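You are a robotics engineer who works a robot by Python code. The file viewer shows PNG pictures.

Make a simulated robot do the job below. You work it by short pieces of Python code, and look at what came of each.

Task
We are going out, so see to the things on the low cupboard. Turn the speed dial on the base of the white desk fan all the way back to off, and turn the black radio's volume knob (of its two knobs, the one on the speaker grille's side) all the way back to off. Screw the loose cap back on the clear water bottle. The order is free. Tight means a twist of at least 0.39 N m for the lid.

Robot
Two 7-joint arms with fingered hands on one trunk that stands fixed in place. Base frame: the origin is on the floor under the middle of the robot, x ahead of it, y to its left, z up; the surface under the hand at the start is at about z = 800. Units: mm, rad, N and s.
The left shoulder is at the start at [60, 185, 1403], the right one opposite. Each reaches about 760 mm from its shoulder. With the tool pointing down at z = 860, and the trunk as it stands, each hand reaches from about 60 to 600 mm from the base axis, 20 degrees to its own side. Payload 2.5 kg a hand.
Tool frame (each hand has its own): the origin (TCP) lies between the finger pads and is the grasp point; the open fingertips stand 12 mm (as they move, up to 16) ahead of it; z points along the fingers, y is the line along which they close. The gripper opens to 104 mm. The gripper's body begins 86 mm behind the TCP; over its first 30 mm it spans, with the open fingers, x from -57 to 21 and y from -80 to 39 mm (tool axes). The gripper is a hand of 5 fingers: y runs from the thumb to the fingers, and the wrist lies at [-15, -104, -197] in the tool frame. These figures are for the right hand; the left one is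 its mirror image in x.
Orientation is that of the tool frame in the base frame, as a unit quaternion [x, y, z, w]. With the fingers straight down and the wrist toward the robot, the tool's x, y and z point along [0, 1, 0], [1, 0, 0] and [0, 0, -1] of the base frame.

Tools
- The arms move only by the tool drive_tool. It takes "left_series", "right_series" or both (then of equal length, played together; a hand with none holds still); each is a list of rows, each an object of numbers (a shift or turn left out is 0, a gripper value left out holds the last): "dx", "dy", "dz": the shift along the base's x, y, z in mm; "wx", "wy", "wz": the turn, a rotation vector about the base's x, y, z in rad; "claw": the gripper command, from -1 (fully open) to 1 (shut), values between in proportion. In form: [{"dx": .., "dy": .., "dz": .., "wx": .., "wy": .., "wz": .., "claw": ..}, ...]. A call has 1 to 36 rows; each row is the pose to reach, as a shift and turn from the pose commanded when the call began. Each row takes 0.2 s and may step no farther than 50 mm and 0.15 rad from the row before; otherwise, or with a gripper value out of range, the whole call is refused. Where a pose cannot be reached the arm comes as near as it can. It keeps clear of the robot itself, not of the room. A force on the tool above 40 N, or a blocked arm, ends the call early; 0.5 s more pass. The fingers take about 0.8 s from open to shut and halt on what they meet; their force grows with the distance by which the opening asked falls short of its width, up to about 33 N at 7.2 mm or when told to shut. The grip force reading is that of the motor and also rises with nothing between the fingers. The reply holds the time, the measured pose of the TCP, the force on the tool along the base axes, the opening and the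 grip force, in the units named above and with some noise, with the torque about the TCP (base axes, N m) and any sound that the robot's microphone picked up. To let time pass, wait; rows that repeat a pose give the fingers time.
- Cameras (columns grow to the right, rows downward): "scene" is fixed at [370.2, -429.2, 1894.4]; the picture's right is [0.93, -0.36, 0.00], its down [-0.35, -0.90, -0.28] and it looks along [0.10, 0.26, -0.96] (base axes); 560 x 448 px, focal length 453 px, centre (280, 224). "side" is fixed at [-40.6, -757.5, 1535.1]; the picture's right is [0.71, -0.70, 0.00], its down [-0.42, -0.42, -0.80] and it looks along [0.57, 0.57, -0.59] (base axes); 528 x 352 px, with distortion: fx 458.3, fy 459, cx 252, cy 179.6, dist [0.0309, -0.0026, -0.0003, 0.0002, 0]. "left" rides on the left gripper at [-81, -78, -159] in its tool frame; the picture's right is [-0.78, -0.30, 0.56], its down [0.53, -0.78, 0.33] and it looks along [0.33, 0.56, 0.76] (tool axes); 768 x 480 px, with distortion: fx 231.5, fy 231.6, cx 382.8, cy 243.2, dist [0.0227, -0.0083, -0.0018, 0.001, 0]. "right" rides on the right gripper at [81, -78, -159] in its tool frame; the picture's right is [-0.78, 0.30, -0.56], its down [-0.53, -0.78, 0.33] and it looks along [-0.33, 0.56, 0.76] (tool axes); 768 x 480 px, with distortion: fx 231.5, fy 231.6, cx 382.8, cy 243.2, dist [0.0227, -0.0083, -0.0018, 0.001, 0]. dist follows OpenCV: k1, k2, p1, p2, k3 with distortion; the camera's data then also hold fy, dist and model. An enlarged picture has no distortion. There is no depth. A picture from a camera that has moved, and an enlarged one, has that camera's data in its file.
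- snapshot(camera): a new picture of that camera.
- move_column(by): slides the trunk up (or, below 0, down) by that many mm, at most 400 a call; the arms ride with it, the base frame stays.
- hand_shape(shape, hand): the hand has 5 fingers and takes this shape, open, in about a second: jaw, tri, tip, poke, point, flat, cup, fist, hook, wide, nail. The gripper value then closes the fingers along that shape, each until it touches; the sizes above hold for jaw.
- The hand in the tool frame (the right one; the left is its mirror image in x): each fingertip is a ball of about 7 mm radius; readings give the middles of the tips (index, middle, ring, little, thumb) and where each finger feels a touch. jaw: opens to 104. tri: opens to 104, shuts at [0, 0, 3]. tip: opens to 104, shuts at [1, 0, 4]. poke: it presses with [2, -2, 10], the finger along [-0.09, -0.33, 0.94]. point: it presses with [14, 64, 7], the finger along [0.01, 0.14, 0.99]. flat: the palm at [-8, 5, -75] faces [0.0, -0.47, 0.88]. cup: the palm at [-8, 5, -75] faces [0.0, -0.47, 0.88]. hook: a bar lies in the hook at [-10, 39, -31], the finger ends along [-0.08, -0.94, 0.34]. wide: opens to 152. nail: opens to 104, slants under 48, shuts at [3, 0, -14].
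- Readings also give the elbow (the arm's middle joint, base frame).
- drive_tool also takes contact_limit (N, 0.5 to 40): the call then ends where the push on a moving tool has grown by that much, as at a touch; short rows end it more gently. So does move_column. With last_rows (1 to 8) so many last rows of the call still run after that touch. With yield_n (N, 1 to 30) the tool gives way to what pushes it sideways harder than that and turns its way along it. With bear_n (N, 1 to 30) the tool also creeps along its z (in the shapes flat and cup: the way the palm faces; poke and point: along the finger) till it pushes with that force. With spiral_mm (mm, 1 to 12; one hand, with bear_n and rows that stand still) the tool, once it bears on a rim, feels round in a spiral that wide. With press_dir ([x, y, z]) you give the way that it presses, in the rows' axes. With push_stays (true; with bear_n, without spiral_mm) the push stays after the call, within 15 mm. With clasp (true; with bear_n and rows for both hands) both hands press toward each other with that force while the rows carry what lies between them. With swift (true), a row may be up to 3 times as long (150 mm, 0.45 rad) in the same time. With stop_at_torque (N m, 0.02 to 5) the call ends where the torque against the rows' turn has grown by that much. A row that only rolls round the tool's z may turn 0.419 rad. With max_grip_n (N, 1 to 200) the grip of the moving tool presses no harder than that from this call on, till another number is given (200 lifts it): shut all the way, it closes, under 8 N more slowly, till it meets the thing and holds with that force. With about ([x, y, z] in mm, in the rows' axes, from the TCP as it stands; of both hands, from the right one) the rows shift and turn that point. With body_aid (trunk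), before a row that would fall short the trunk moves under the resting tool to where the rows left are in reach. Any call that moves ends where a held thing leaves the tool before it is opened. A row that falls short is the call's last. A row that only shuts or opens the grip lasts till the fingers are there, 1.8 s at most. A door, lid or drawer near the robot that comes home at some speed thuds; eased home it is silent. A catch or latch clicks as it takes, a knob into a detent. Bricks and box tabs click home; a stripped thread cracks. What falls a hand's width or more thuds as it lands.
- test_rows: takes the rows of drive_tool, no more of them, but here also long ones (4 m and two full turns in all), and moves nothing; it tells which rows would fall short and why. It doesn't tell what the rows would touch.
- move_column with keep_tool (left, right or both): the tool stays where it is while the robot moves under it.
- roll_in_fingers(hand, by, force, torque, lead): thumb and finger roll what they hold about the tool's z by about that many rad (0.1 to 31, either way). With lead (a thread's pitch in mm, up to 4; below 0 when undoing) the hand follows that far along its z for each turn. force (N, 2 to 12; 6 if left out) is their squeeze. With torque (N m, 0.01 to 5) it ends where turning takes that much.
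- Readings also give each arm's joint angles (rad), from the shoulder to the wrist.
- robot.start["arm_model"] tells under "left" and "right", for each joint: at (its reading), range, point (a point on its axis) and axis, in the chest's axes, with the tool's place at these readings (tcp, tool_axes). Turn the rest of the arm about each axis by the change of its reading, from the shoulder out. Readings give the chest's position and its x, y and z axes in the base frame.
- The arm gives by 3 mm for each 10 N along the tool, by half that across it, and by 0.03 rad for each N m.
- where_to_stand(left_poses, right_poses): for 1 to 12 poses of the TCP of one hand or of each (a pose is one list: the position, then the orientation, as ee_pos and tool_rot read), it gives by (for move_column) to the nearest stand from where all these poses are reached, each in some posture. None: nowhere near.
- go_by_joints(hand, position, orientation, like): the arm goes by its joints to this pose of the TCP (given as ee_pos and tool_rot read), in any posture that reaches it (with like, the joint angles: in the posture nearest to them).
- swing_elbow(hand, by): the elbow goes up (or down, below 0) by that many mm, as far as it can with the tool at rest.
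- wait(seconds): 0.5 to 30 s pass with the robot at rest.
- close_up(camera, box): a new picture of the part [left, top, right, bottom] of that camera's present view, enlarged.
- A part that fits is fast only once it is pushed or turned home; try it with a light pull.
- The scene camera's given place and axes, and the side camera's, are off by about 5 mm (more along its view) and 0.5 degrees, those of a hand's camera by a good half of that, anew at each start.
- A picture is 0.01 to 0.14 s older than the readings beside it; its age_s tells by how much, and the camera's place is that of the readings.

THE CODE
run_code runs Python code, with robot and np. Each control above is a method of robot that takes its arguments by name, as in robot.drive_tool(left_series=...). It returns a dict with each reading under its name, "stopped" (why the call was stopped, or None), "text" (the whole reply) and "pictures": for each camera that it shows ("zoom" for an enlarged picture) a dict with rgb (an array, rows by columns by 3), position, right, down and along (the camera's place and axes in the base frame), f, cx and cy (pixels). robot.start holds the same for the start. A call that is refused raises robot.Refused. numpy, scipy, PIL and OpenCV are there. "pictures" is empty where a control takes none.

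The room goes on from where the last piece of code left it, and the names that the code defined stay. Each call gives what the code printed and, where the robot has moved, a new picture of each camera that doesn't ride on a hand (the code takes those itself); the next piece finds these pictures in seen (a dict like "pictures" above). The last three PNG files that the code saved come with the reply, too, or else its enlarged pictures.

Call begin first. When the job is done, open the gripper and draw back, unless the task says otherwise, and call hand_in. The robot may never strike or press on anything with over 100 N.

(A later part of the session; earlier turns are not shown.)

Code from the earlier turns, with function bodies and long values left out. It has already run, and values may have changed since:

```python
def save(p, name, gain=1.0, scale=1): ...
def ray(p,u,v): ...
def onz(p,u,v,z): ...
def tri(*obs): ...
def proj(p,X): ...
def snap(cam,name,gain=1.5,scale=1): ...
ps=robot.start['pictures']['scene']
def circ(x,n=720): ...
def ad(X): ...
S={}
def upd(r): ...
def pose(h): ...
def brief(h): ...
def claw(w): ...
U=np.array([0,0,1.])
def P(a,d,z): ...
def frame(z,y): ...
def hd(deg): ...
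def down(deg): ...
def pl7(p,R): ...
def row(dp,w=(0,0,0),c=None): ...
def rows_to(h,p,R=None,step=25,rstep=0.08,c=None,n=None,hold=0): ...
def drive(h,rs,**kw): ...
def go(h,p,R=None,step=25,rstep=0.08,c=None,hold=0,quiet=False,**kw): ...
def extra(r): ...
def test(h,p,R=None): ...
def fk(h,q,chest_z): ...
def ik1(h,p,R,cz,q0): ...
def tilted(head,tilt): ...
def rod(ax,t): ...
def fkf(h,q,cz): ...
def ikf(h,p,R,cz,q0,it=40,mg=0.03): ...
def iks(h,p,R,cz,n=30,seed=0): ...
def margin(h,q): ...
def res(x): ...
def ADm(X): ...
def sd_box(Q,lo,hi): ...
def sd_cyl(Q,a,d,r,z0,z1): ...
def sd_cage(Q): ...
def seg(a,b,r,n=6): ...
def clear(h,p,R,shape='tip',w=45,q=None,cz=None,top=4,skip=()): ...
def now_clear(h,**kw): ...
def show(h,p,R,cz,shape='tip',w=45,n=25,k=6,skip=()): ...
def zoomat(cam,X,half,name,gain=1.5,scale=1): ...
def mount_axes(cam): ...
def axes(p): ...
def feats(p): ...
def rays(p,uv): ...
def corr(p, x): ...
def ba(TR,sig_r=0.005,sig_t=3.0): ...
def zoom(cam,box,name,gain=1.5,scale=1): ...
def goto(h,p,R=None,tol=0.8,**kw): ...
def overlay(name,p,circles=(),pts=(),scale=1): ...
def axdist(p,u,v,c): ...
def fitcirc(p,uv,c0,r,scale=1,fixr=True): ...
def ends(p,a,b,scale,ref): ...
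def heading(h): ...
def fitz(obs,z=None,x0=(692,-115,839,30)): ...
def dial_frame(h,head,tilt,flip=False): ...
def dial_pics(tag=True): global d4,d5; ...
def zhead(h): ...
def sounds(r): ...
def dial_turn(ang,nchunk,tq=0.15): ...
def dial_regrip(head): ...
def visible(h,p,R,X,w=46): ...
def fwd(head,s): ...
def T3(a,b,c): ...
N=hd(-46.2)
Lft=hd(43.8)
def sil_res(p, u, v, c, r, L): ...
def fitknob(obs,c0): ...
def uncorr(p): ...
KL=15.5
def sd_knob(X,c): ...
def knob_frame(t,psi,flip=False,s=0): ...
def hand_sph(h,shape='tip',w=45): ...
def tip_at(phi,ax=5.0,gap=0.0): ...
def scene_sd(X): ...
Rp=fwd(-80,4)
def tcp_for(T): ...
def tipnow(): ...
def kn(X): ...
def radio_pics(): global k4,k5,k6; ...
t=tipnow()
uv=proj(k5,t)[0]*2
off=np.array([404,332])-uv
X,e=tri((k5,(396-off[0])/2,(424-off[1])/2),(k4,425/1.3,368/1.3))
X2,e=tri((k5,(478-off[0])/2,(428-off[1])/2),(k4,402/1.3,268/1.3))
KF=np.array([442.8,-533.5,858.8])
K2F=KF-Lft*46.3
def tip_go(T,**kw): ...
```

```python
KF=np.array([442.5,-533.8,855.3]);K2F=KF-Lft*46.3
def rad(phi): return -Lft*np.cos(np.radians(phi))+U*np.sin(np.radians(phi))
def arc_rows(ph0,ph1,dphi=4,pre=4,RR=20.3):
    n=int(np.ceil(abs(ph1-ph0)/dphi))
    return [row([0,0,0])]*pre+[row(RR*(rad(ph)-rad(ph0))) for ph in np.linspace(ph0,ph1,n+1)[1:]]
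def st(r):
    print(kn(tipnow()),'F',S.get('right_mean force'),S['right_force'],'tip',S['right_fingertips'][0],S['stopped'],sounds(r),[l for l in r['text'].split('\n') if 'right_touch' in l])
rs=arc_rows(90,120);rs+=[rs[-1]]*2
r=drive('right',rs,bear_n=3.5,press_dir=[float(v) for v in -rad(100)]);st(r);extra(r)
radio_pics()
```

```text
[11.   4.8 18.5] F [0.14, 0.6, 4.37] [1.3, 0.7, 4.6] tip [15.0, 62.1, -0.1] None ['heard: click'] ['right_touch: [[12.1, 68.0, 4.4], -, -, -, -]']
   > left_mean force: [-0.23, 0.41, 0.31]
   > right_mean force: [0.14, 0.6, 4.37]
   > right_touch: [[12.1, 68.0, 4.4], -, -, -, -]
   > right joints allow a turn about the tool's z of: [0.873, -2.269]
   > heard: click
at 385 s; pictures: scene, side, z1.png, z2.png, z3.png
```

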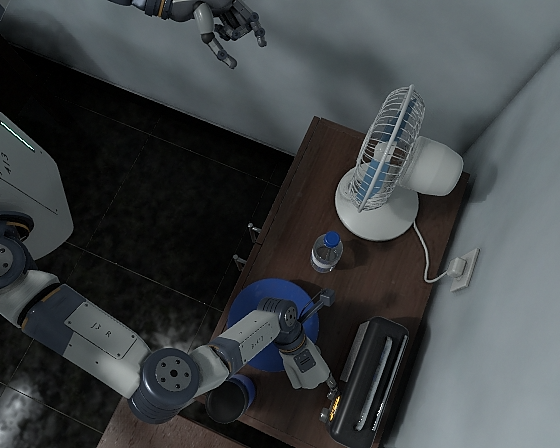

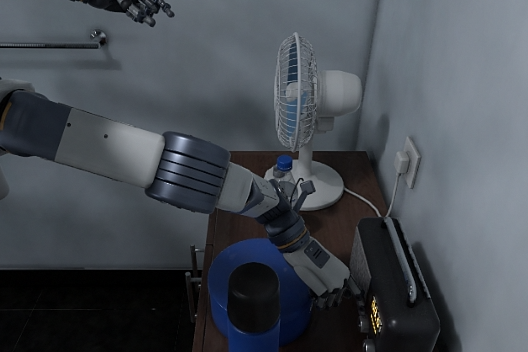

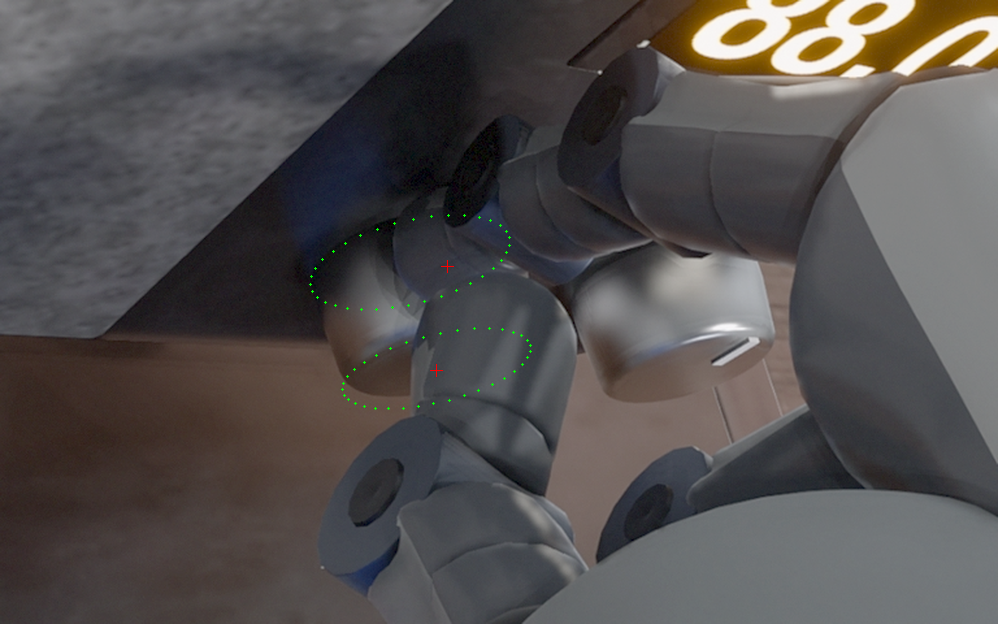

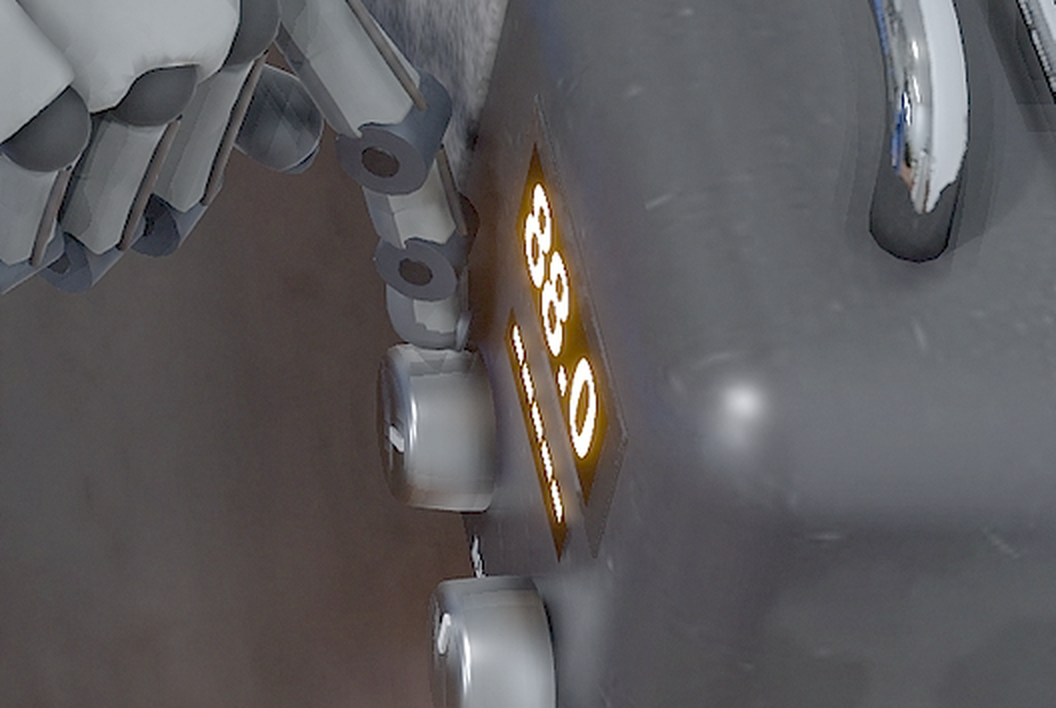

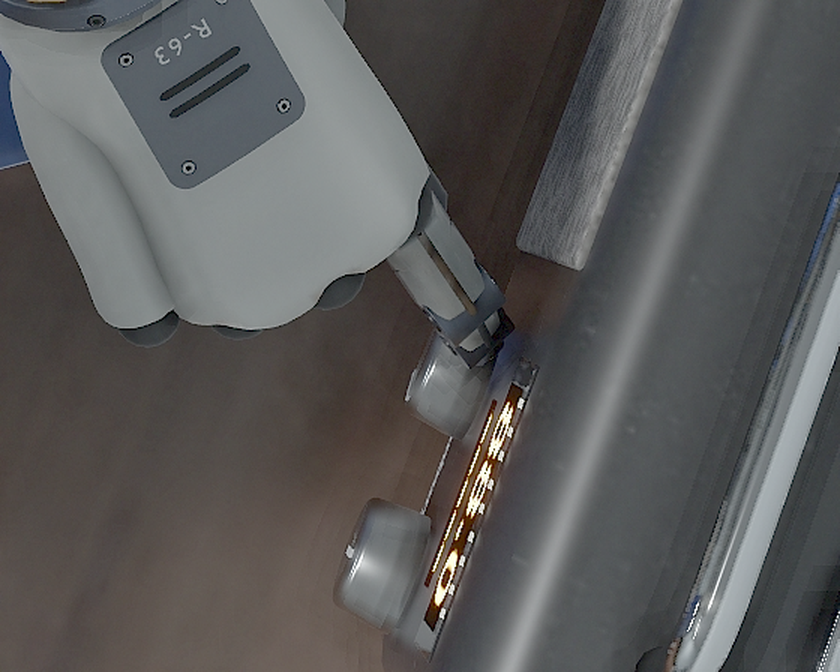

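```python
def phi_now(): k=kn(tipnow());return float(np.degrees(np.arctan2(k[2],-k[0])))
def lift_return(ph1,gap=6,ax=4.2):
    t=tipnow();ph0=phi_now()
    pts=[t+rad(ph0)*3,tip_at(ph0,ax,gap)]+[tip_at(ph,ax,gap) for ph in np.linspace(ph0,ph1,7)[1:]]
    rs=[row(x-t) for x in pts];rs+=[rs[-1]]*2
    r=drive('right',rs);print('back',kn(tipnow()),S['right_force'],S['stopped'],sounds(r));return r
def touch(ph):
    r=drive('right',[row(-rad(ph)*0.8*i) for i in range(1,14)],contact_limit=1.5);print('touch',end=' ');st(r);return r
def stroke(ph0,ph1,f=3.5,dphi=4):
    rs=arc_rows(ph0,ph1,dphi=dphi);rs+=[rs[-1]]*2
    r=drive('right',rs,bear_n=f,press_dir=[float(v) for v in -rad((ph0+ph1)/2)]);print('stroke',end=' ');st(r);return r
lift_return(68)
ka=zoom('side',[320,282,425,352],'z0.png',2.0,2)
touch(68)
stroke(phi_now(),118)
radio_pics()
```

```text
back [-10.1   3.9  20.8] [-0.9, 0.0, -0.4] None []
touch [-7.3  3.6 15.2] F [-0.21, -0.38, 0.0] [-0.7, -1.0, 1.6] tip [14.5, 63.4, -0.3] stopped in row 11 (right hand): the force on the tool changed by as much as was asked; the commanded pose now lies on the row's line, as far along as the tool got [] ['right_touch: [[17.3, 61.1, 4.5], -, -, -, -]']
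stroke [14.5  3.6 17.9] F [-0.13, 0.0, 4.3] [1.3, 0.7, 2.5] tip [13.7, 62.1, 0.4] None ['heard: click'] ['right_touch: [[9.7, 69.4, 4.9], -, -, -, -]']
at 394 s; pictures: scene, side, z1.png, z2.png, z3.png
```

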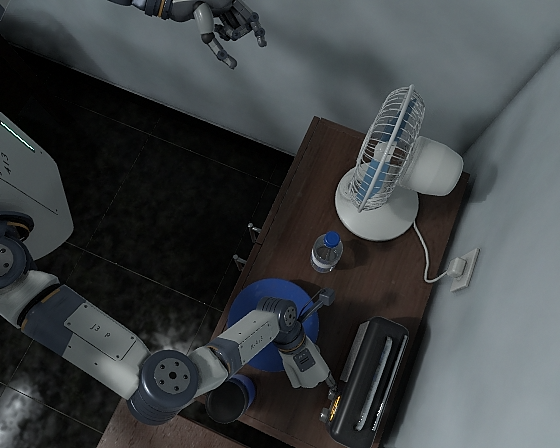

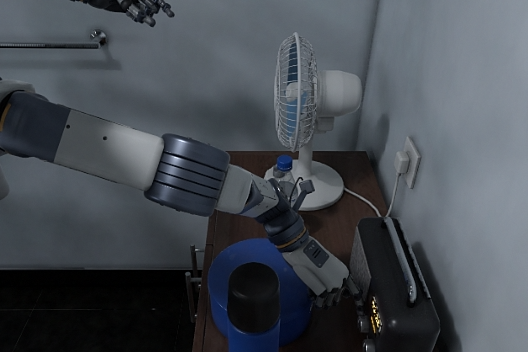

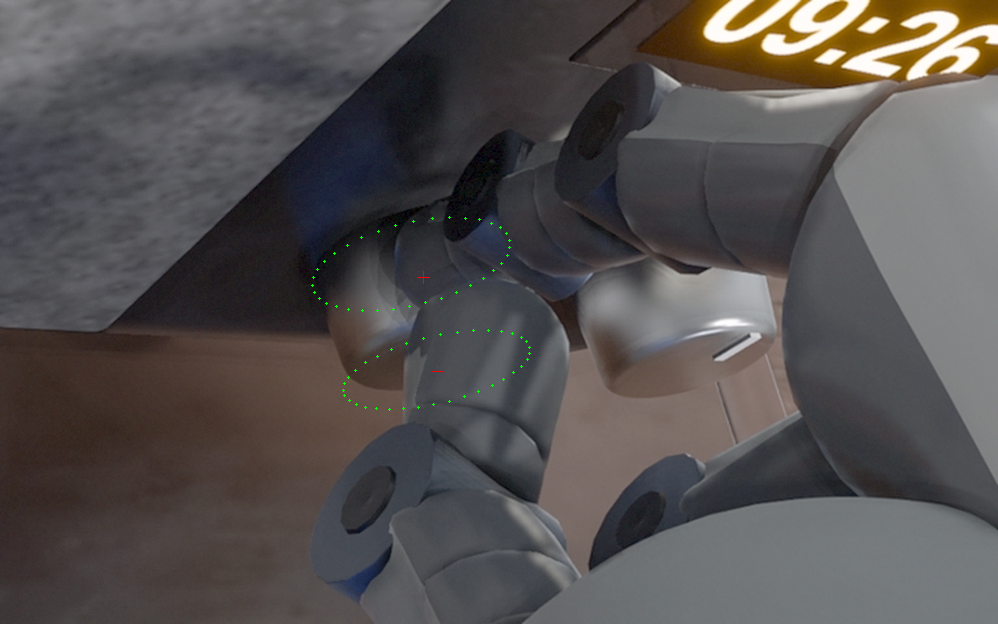

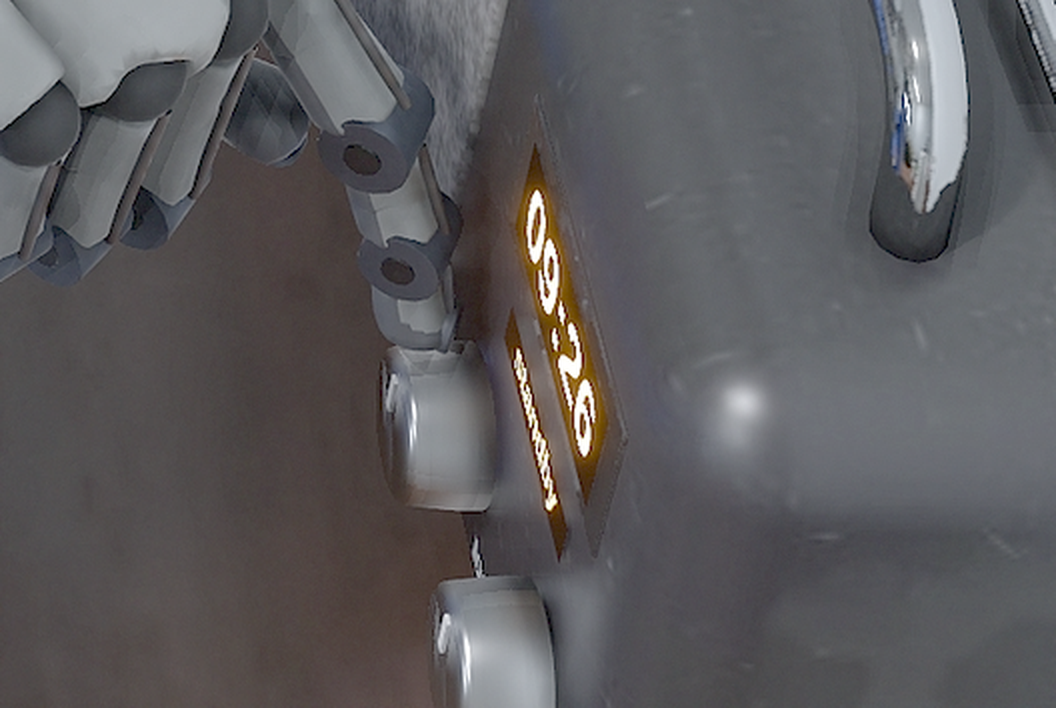

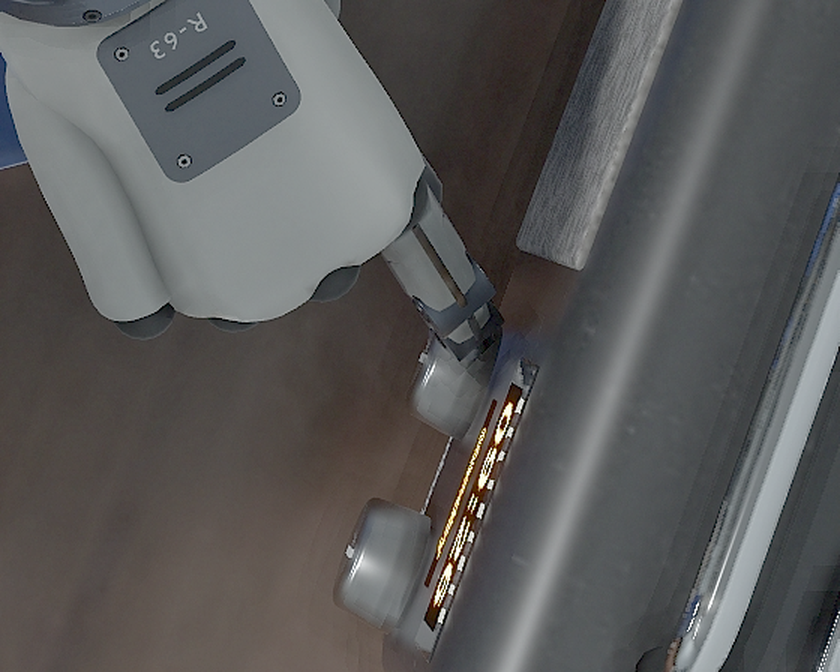

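```python
lift_return(72)
ka=zoom('side',[340,305,395,341],'z0.png',2.0,1.5)
kb=zoomat('right',KF+[0,0,12],64,'z1.png',1.8,1.3)
touch(72)
for i in range(5):
    ph=phi_now()
    if ph>112: break
    rs=arc_rows(ph,ph+8,dphi=3,pre=3 if i==0 else 0);rs+=[rs[-1]]*3
    r=drive('right',rs,bear_n=4,press_dir=[float(v) for v in -rad(ph+4)])
    F=np.array(S.get('right_mean force'));ph2=phi_now();tang=rad(ph2+90)
    print(round(ph2),'normal',round(F@rad(ph2),2),'tang',round(F@tang,2),'axial',round(F@N,2),end=' ');st(r)
    if F@tang<-3: break
kc=zoom('side',[340,305,395,341],'z2.png',2.0,1.5)
```

```text
back [-11.1   3.4  23.8] [-0.1, -0.3, -0.6] None []
touch [-9.6  4.4 14.5] F [-0.27, -0.17, 0.11] [-1.0, -0.9, 1.0] tip [14.2, 63.7, 0.2] stopped in row 13 (right hand): the force on the tool changed by as much as was asked; the commanded pose now lies on the row's line, as far along as the tool got [] ['right_touch: [[17.2, 60.9, 3.7], -, -, -, -]']
67 normal 2.89 tang -1.93 axial -0.46 [-5.9  4.  13.6] F [-2.42, -1.69, 1.88] [-2.5, -1.3, 3.3] tip [13.5, 64.0, -1.5] None [] ['right_touch: [[15.5, 63.5, 2.6], -, -, -, -]']
69 normal 4.67 tang -3.21 axial -0.15 [-6.4  2.8 16.5] F [-3.48, -3.13, 3.19] [-3.8, -3.8, 2.7] tip [14.1, 63.0, 0.3] None [] ['right_touch: [[16.0, 62.1, 3.9], -, -, -, -]']
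at 404 s; pictures: scene, side, z0.png, z1.png, z2.png
```

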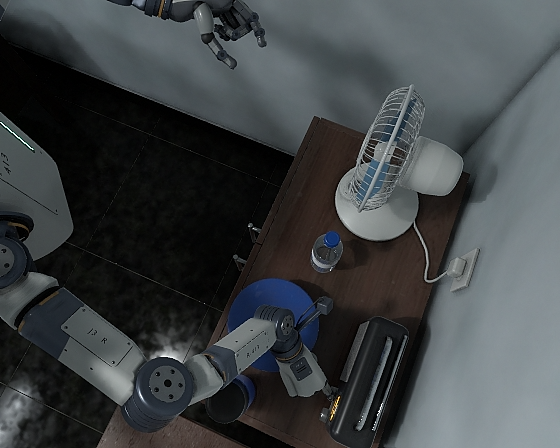

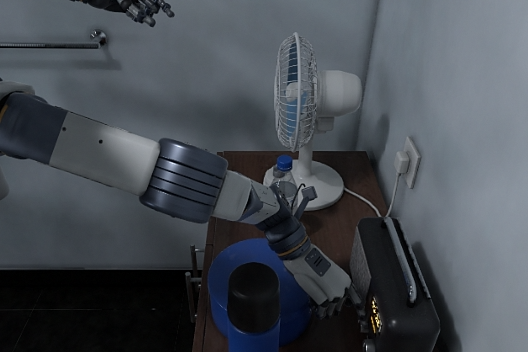

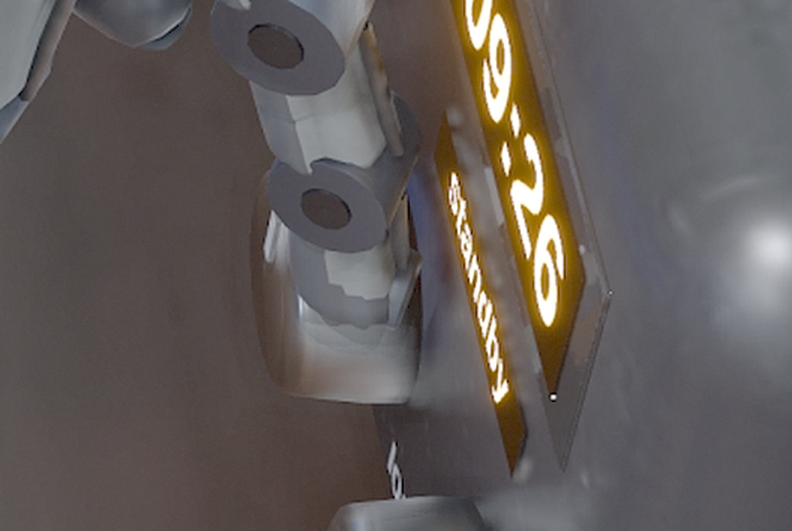

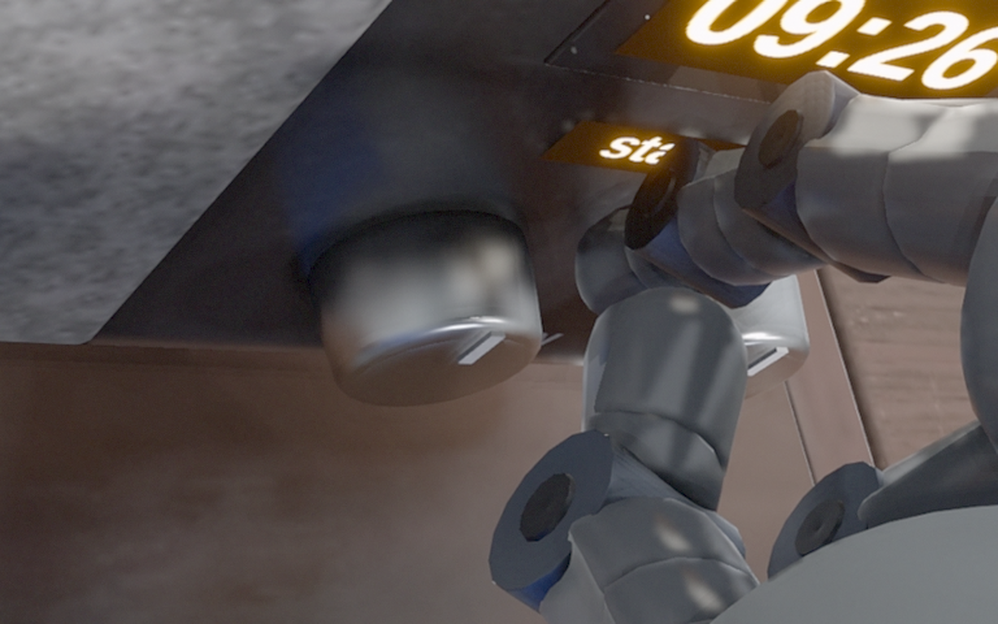

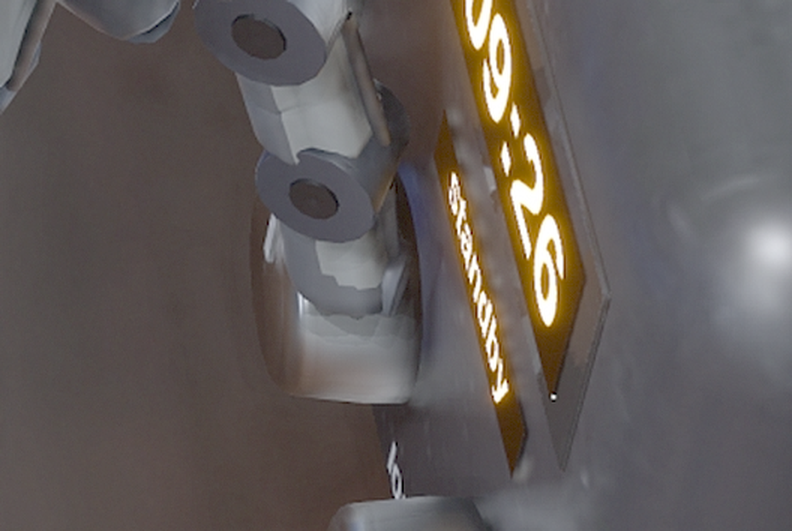

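```python
t=tipnow();ph=phi_now()
r=drive('right',[row(rad(ph-25)*x) for x in (2,4,6,8)]+[row(rad(ph-25)*8+U*z-N*z*0.3) for z in (5,12,22,35,35)]);st(r)
kd=zoomat('right',(KF+K2F)/2+[0,0,12],64,'z1.png',1.8,1.3)
def on_face(p,u,v,off=0): o,w=ray(p,u/1.3,v/1.3);return o+w*((KF+N*off-o)@N)/(w@N)
for off in (0,2):
    a_,b_=on_face(kb,463,362,off),on_face(kb,499,336,off);v=b_-a_;print(kn(a_),kn(b_),np.degrees(np.arctan2(-v@Lft,v[2])))
ke=zoom('side',[320,282,425,352],'z2.png',2.0,2)
```

```text
[-8.7 -7.4 54.2] F [-3.48, -3.13, 3.19] [0.9, 0.0, 0.3] tip [14.4, 62.4, 0.3] None [] []
[-1.8  0.   3.8] [-2.1  0.  11.5] 2.439290209451971
[-4.8  2.  -0.3] [-5.2  2.   7.6] 2.4392902094518805
at 406 s; pictures: scene, side, z1.png, z2.png
```

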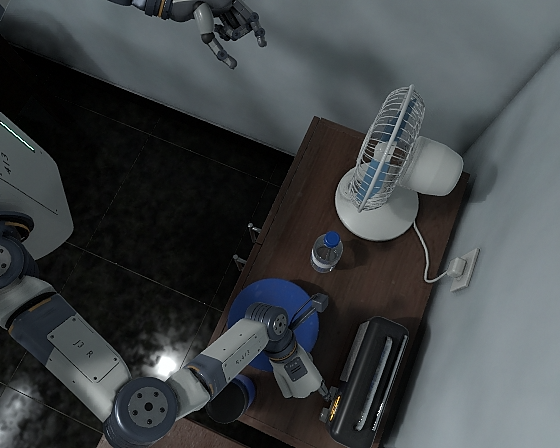

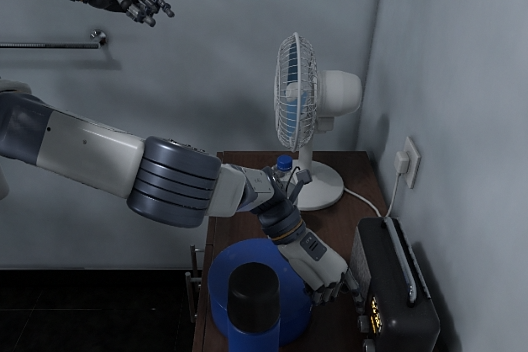

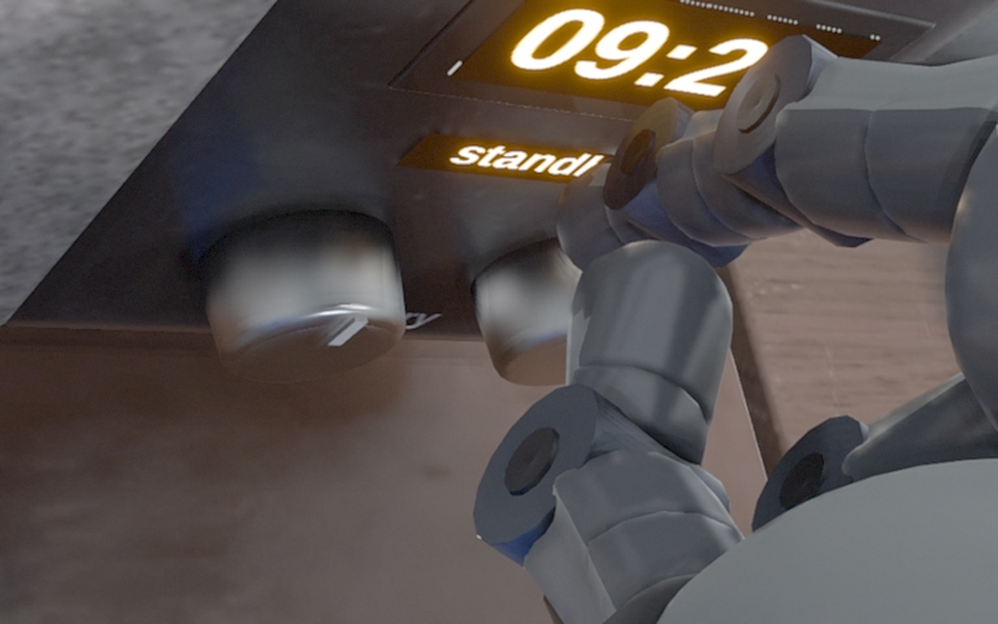

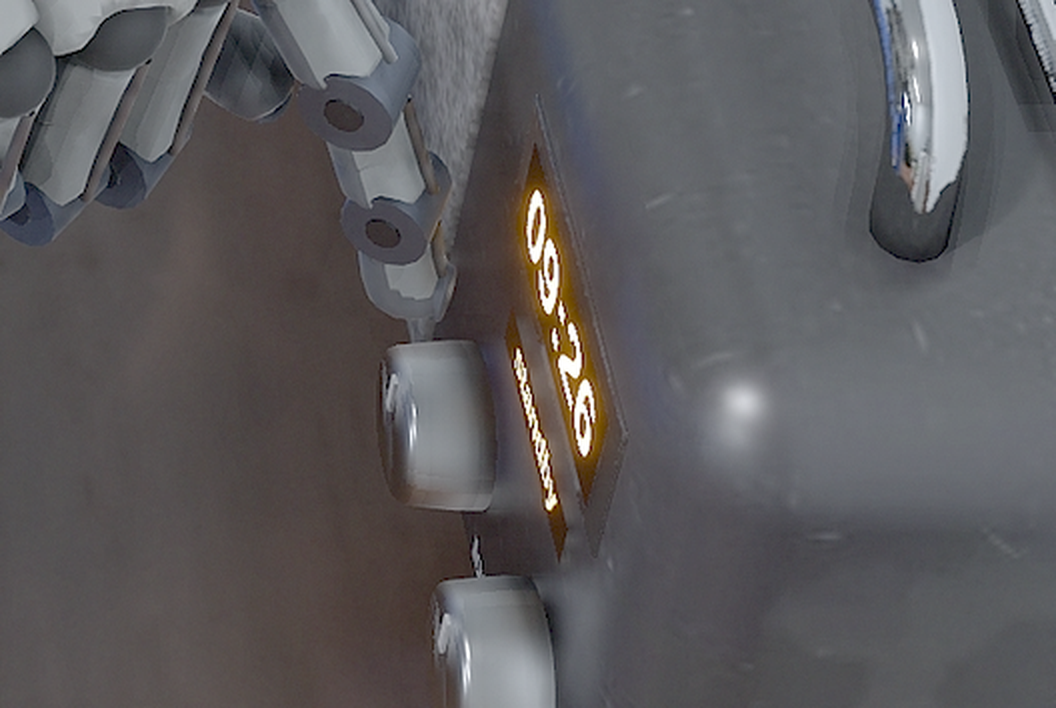

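```python
p,R=pose('right')
go('right',p+U*70-N*15,R,step=15,contact_limit=4);print(now_clear('right'))
go('right',P(0,590,1130),fwd(-65,8),step=22);print(now_clear('right'))
kf=zoomat('right',(KF+K2F)/2+[0,0,30],64,'z1.png',1.8,1.3)
go('right',[390,-260,1230],down(-25),step=25);print(now_clear('right'))
upd(robot.hand_shape(shape='jaw',hand='right'));upd(robot.hand_shape(shape='jaw',hand='left'))
r=upd(robot.drive_tool(right_series=[row([0,0,0],c=-1)]*3,left_series=[row([0,0,0],c=-1)]*3,max_grip_n=200));brief('right');brief('left')
upd(robot.wait(seconds=2))
fd=zoomat('right',[692,-114,855],64,'z2.png',1.5,1.3)
fs=robot.snapshot(camera='side')['pictures']['side'];fc=robot.snapshot(camera='scene')['pictures']['scene']
im=np.hstack([ps['rgb'][70:448,180:490],fc['rgb'][70:448,180:490]]);save(dict(rgb=im),'z3.png',1.7,2)
```

```text
right t 409.2 pos [ 396.3 -464.1  976.7] rot [0.996 0.087 0.003 0.034] F [0.8, 0.7, 0.1] M [0.01, 0.01, -0.01] w 0.1 g 0.0 stopped None
   elbow [140.6, -444.5, 1273.5] q [1.408, 1.33, -1.843, 1.772, 0.757, -1.443, 2.059] chest z 1292.0
   > right joints allow a turn about the tool's z of: [1.92, -1.222]
[(43, 'radio', '[14, 63, 0]'), (46, 'flask', '[-46, -5, -52]'), (62, 'rhandle', '[14, 63, 0]'), (110, 'tin', '[14, 63, 0]')]
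right t 411.3 pos [ 420.  -417.2 1130.3] rot [0.974 0.217 0.014 0.068] F [0.2, -0.1, 0.8] M [0.02, 0.03, 0.03] w 0.1 g 0.0 stopped None
   elbow [130.8, -447.2, 1301.3] q [1.653, 1.379, -1.606, 2.032, 0.827, -1.744, 1.7] chest z 1295.3
   > right joints allow a turn about the tool's z of: [1.745, -4.014]
[(125, 'flask', '[-46, 10, -30]'), (170, 'rhandle', '[14, 63, 0]'), (182, 'wall', '[14, 63, 0]'), (186, 'radio', '[14, 63, 0]')]
right t 413.6 pos [ 386.  -259.1 1229.6] rot [ 0.843  0.537  0.    -0.002] F [-0.1, -0.2, -0.1] M [0.03, -0.01, 0.03] w 0.1 g 0.0 stopped None
   elbow [153.9, -432.1, 1333.0] q [1.934, 1.255, -1.384, 2.244, 1.349, -1.798, 1.325] chest z 1294.7
   > right joints allow a turn about the tool's z of: [2.094, -3.491]
[(186, 'cage', '[14, 63, 0]'), (224, 'bottle', '[14, 63, 0]'), (227, 'flask', 'upper'), (324, 'flask2', 'upper')]
right t 416.1 pos [ 386.  -259.3 1229.2] rot [ 0.844  0.536  0.    -0.003] F [0.5, -0.2, -1.1] M [0.0, 0.0, -0.01] w 95.6 g 0.0 stopped None
left t 416.1 pos [ 500.2   57.9 1242.3] rot [ 0.498  0.709 -0.289  0.407] F [0.6, 0.6, 0.1] M [0.0, 0.01, 0.02] w 98.1 g 0.0 stopped None
at 419 s; pictures: scene, side, z1.png, z2.png, z3.png
```

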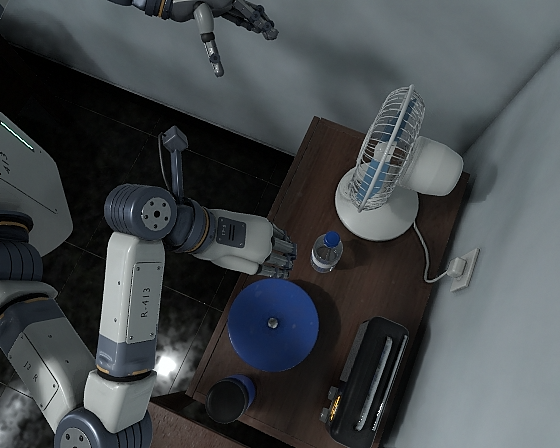

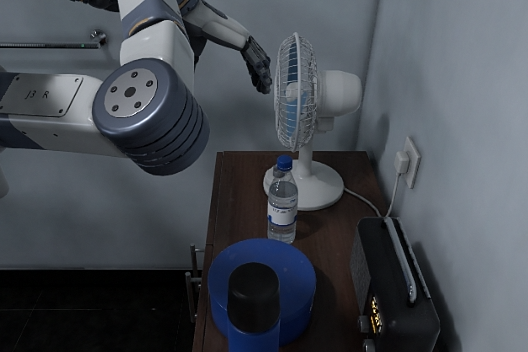

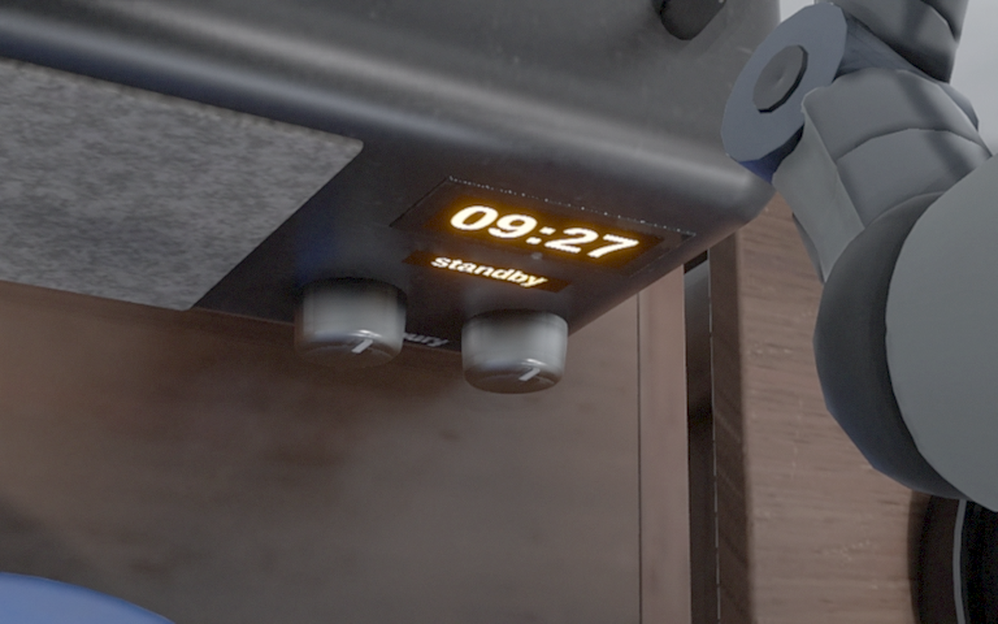

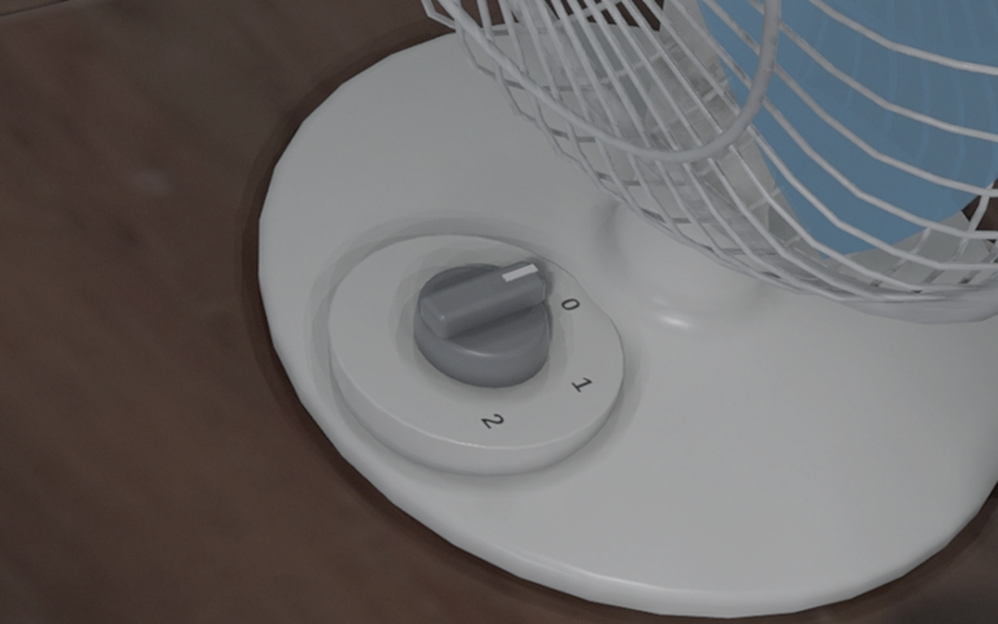

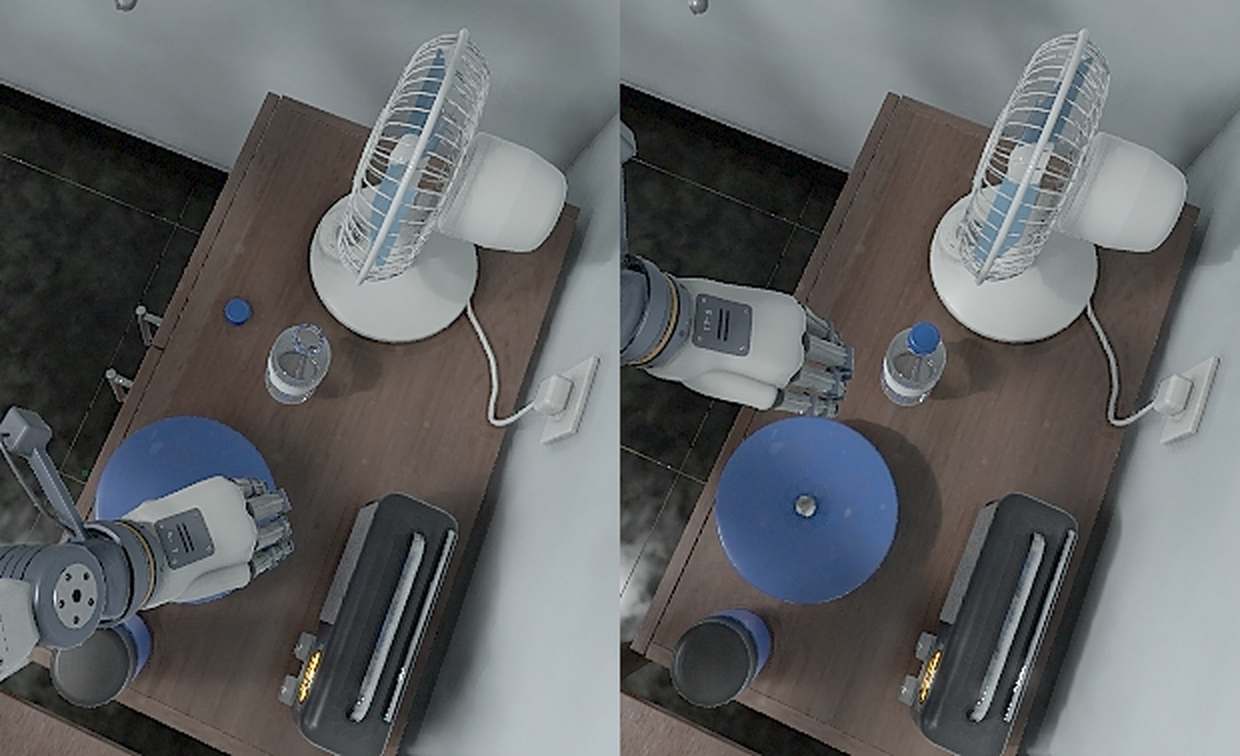

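Request:
hand_in()

```text
Handed in.
```

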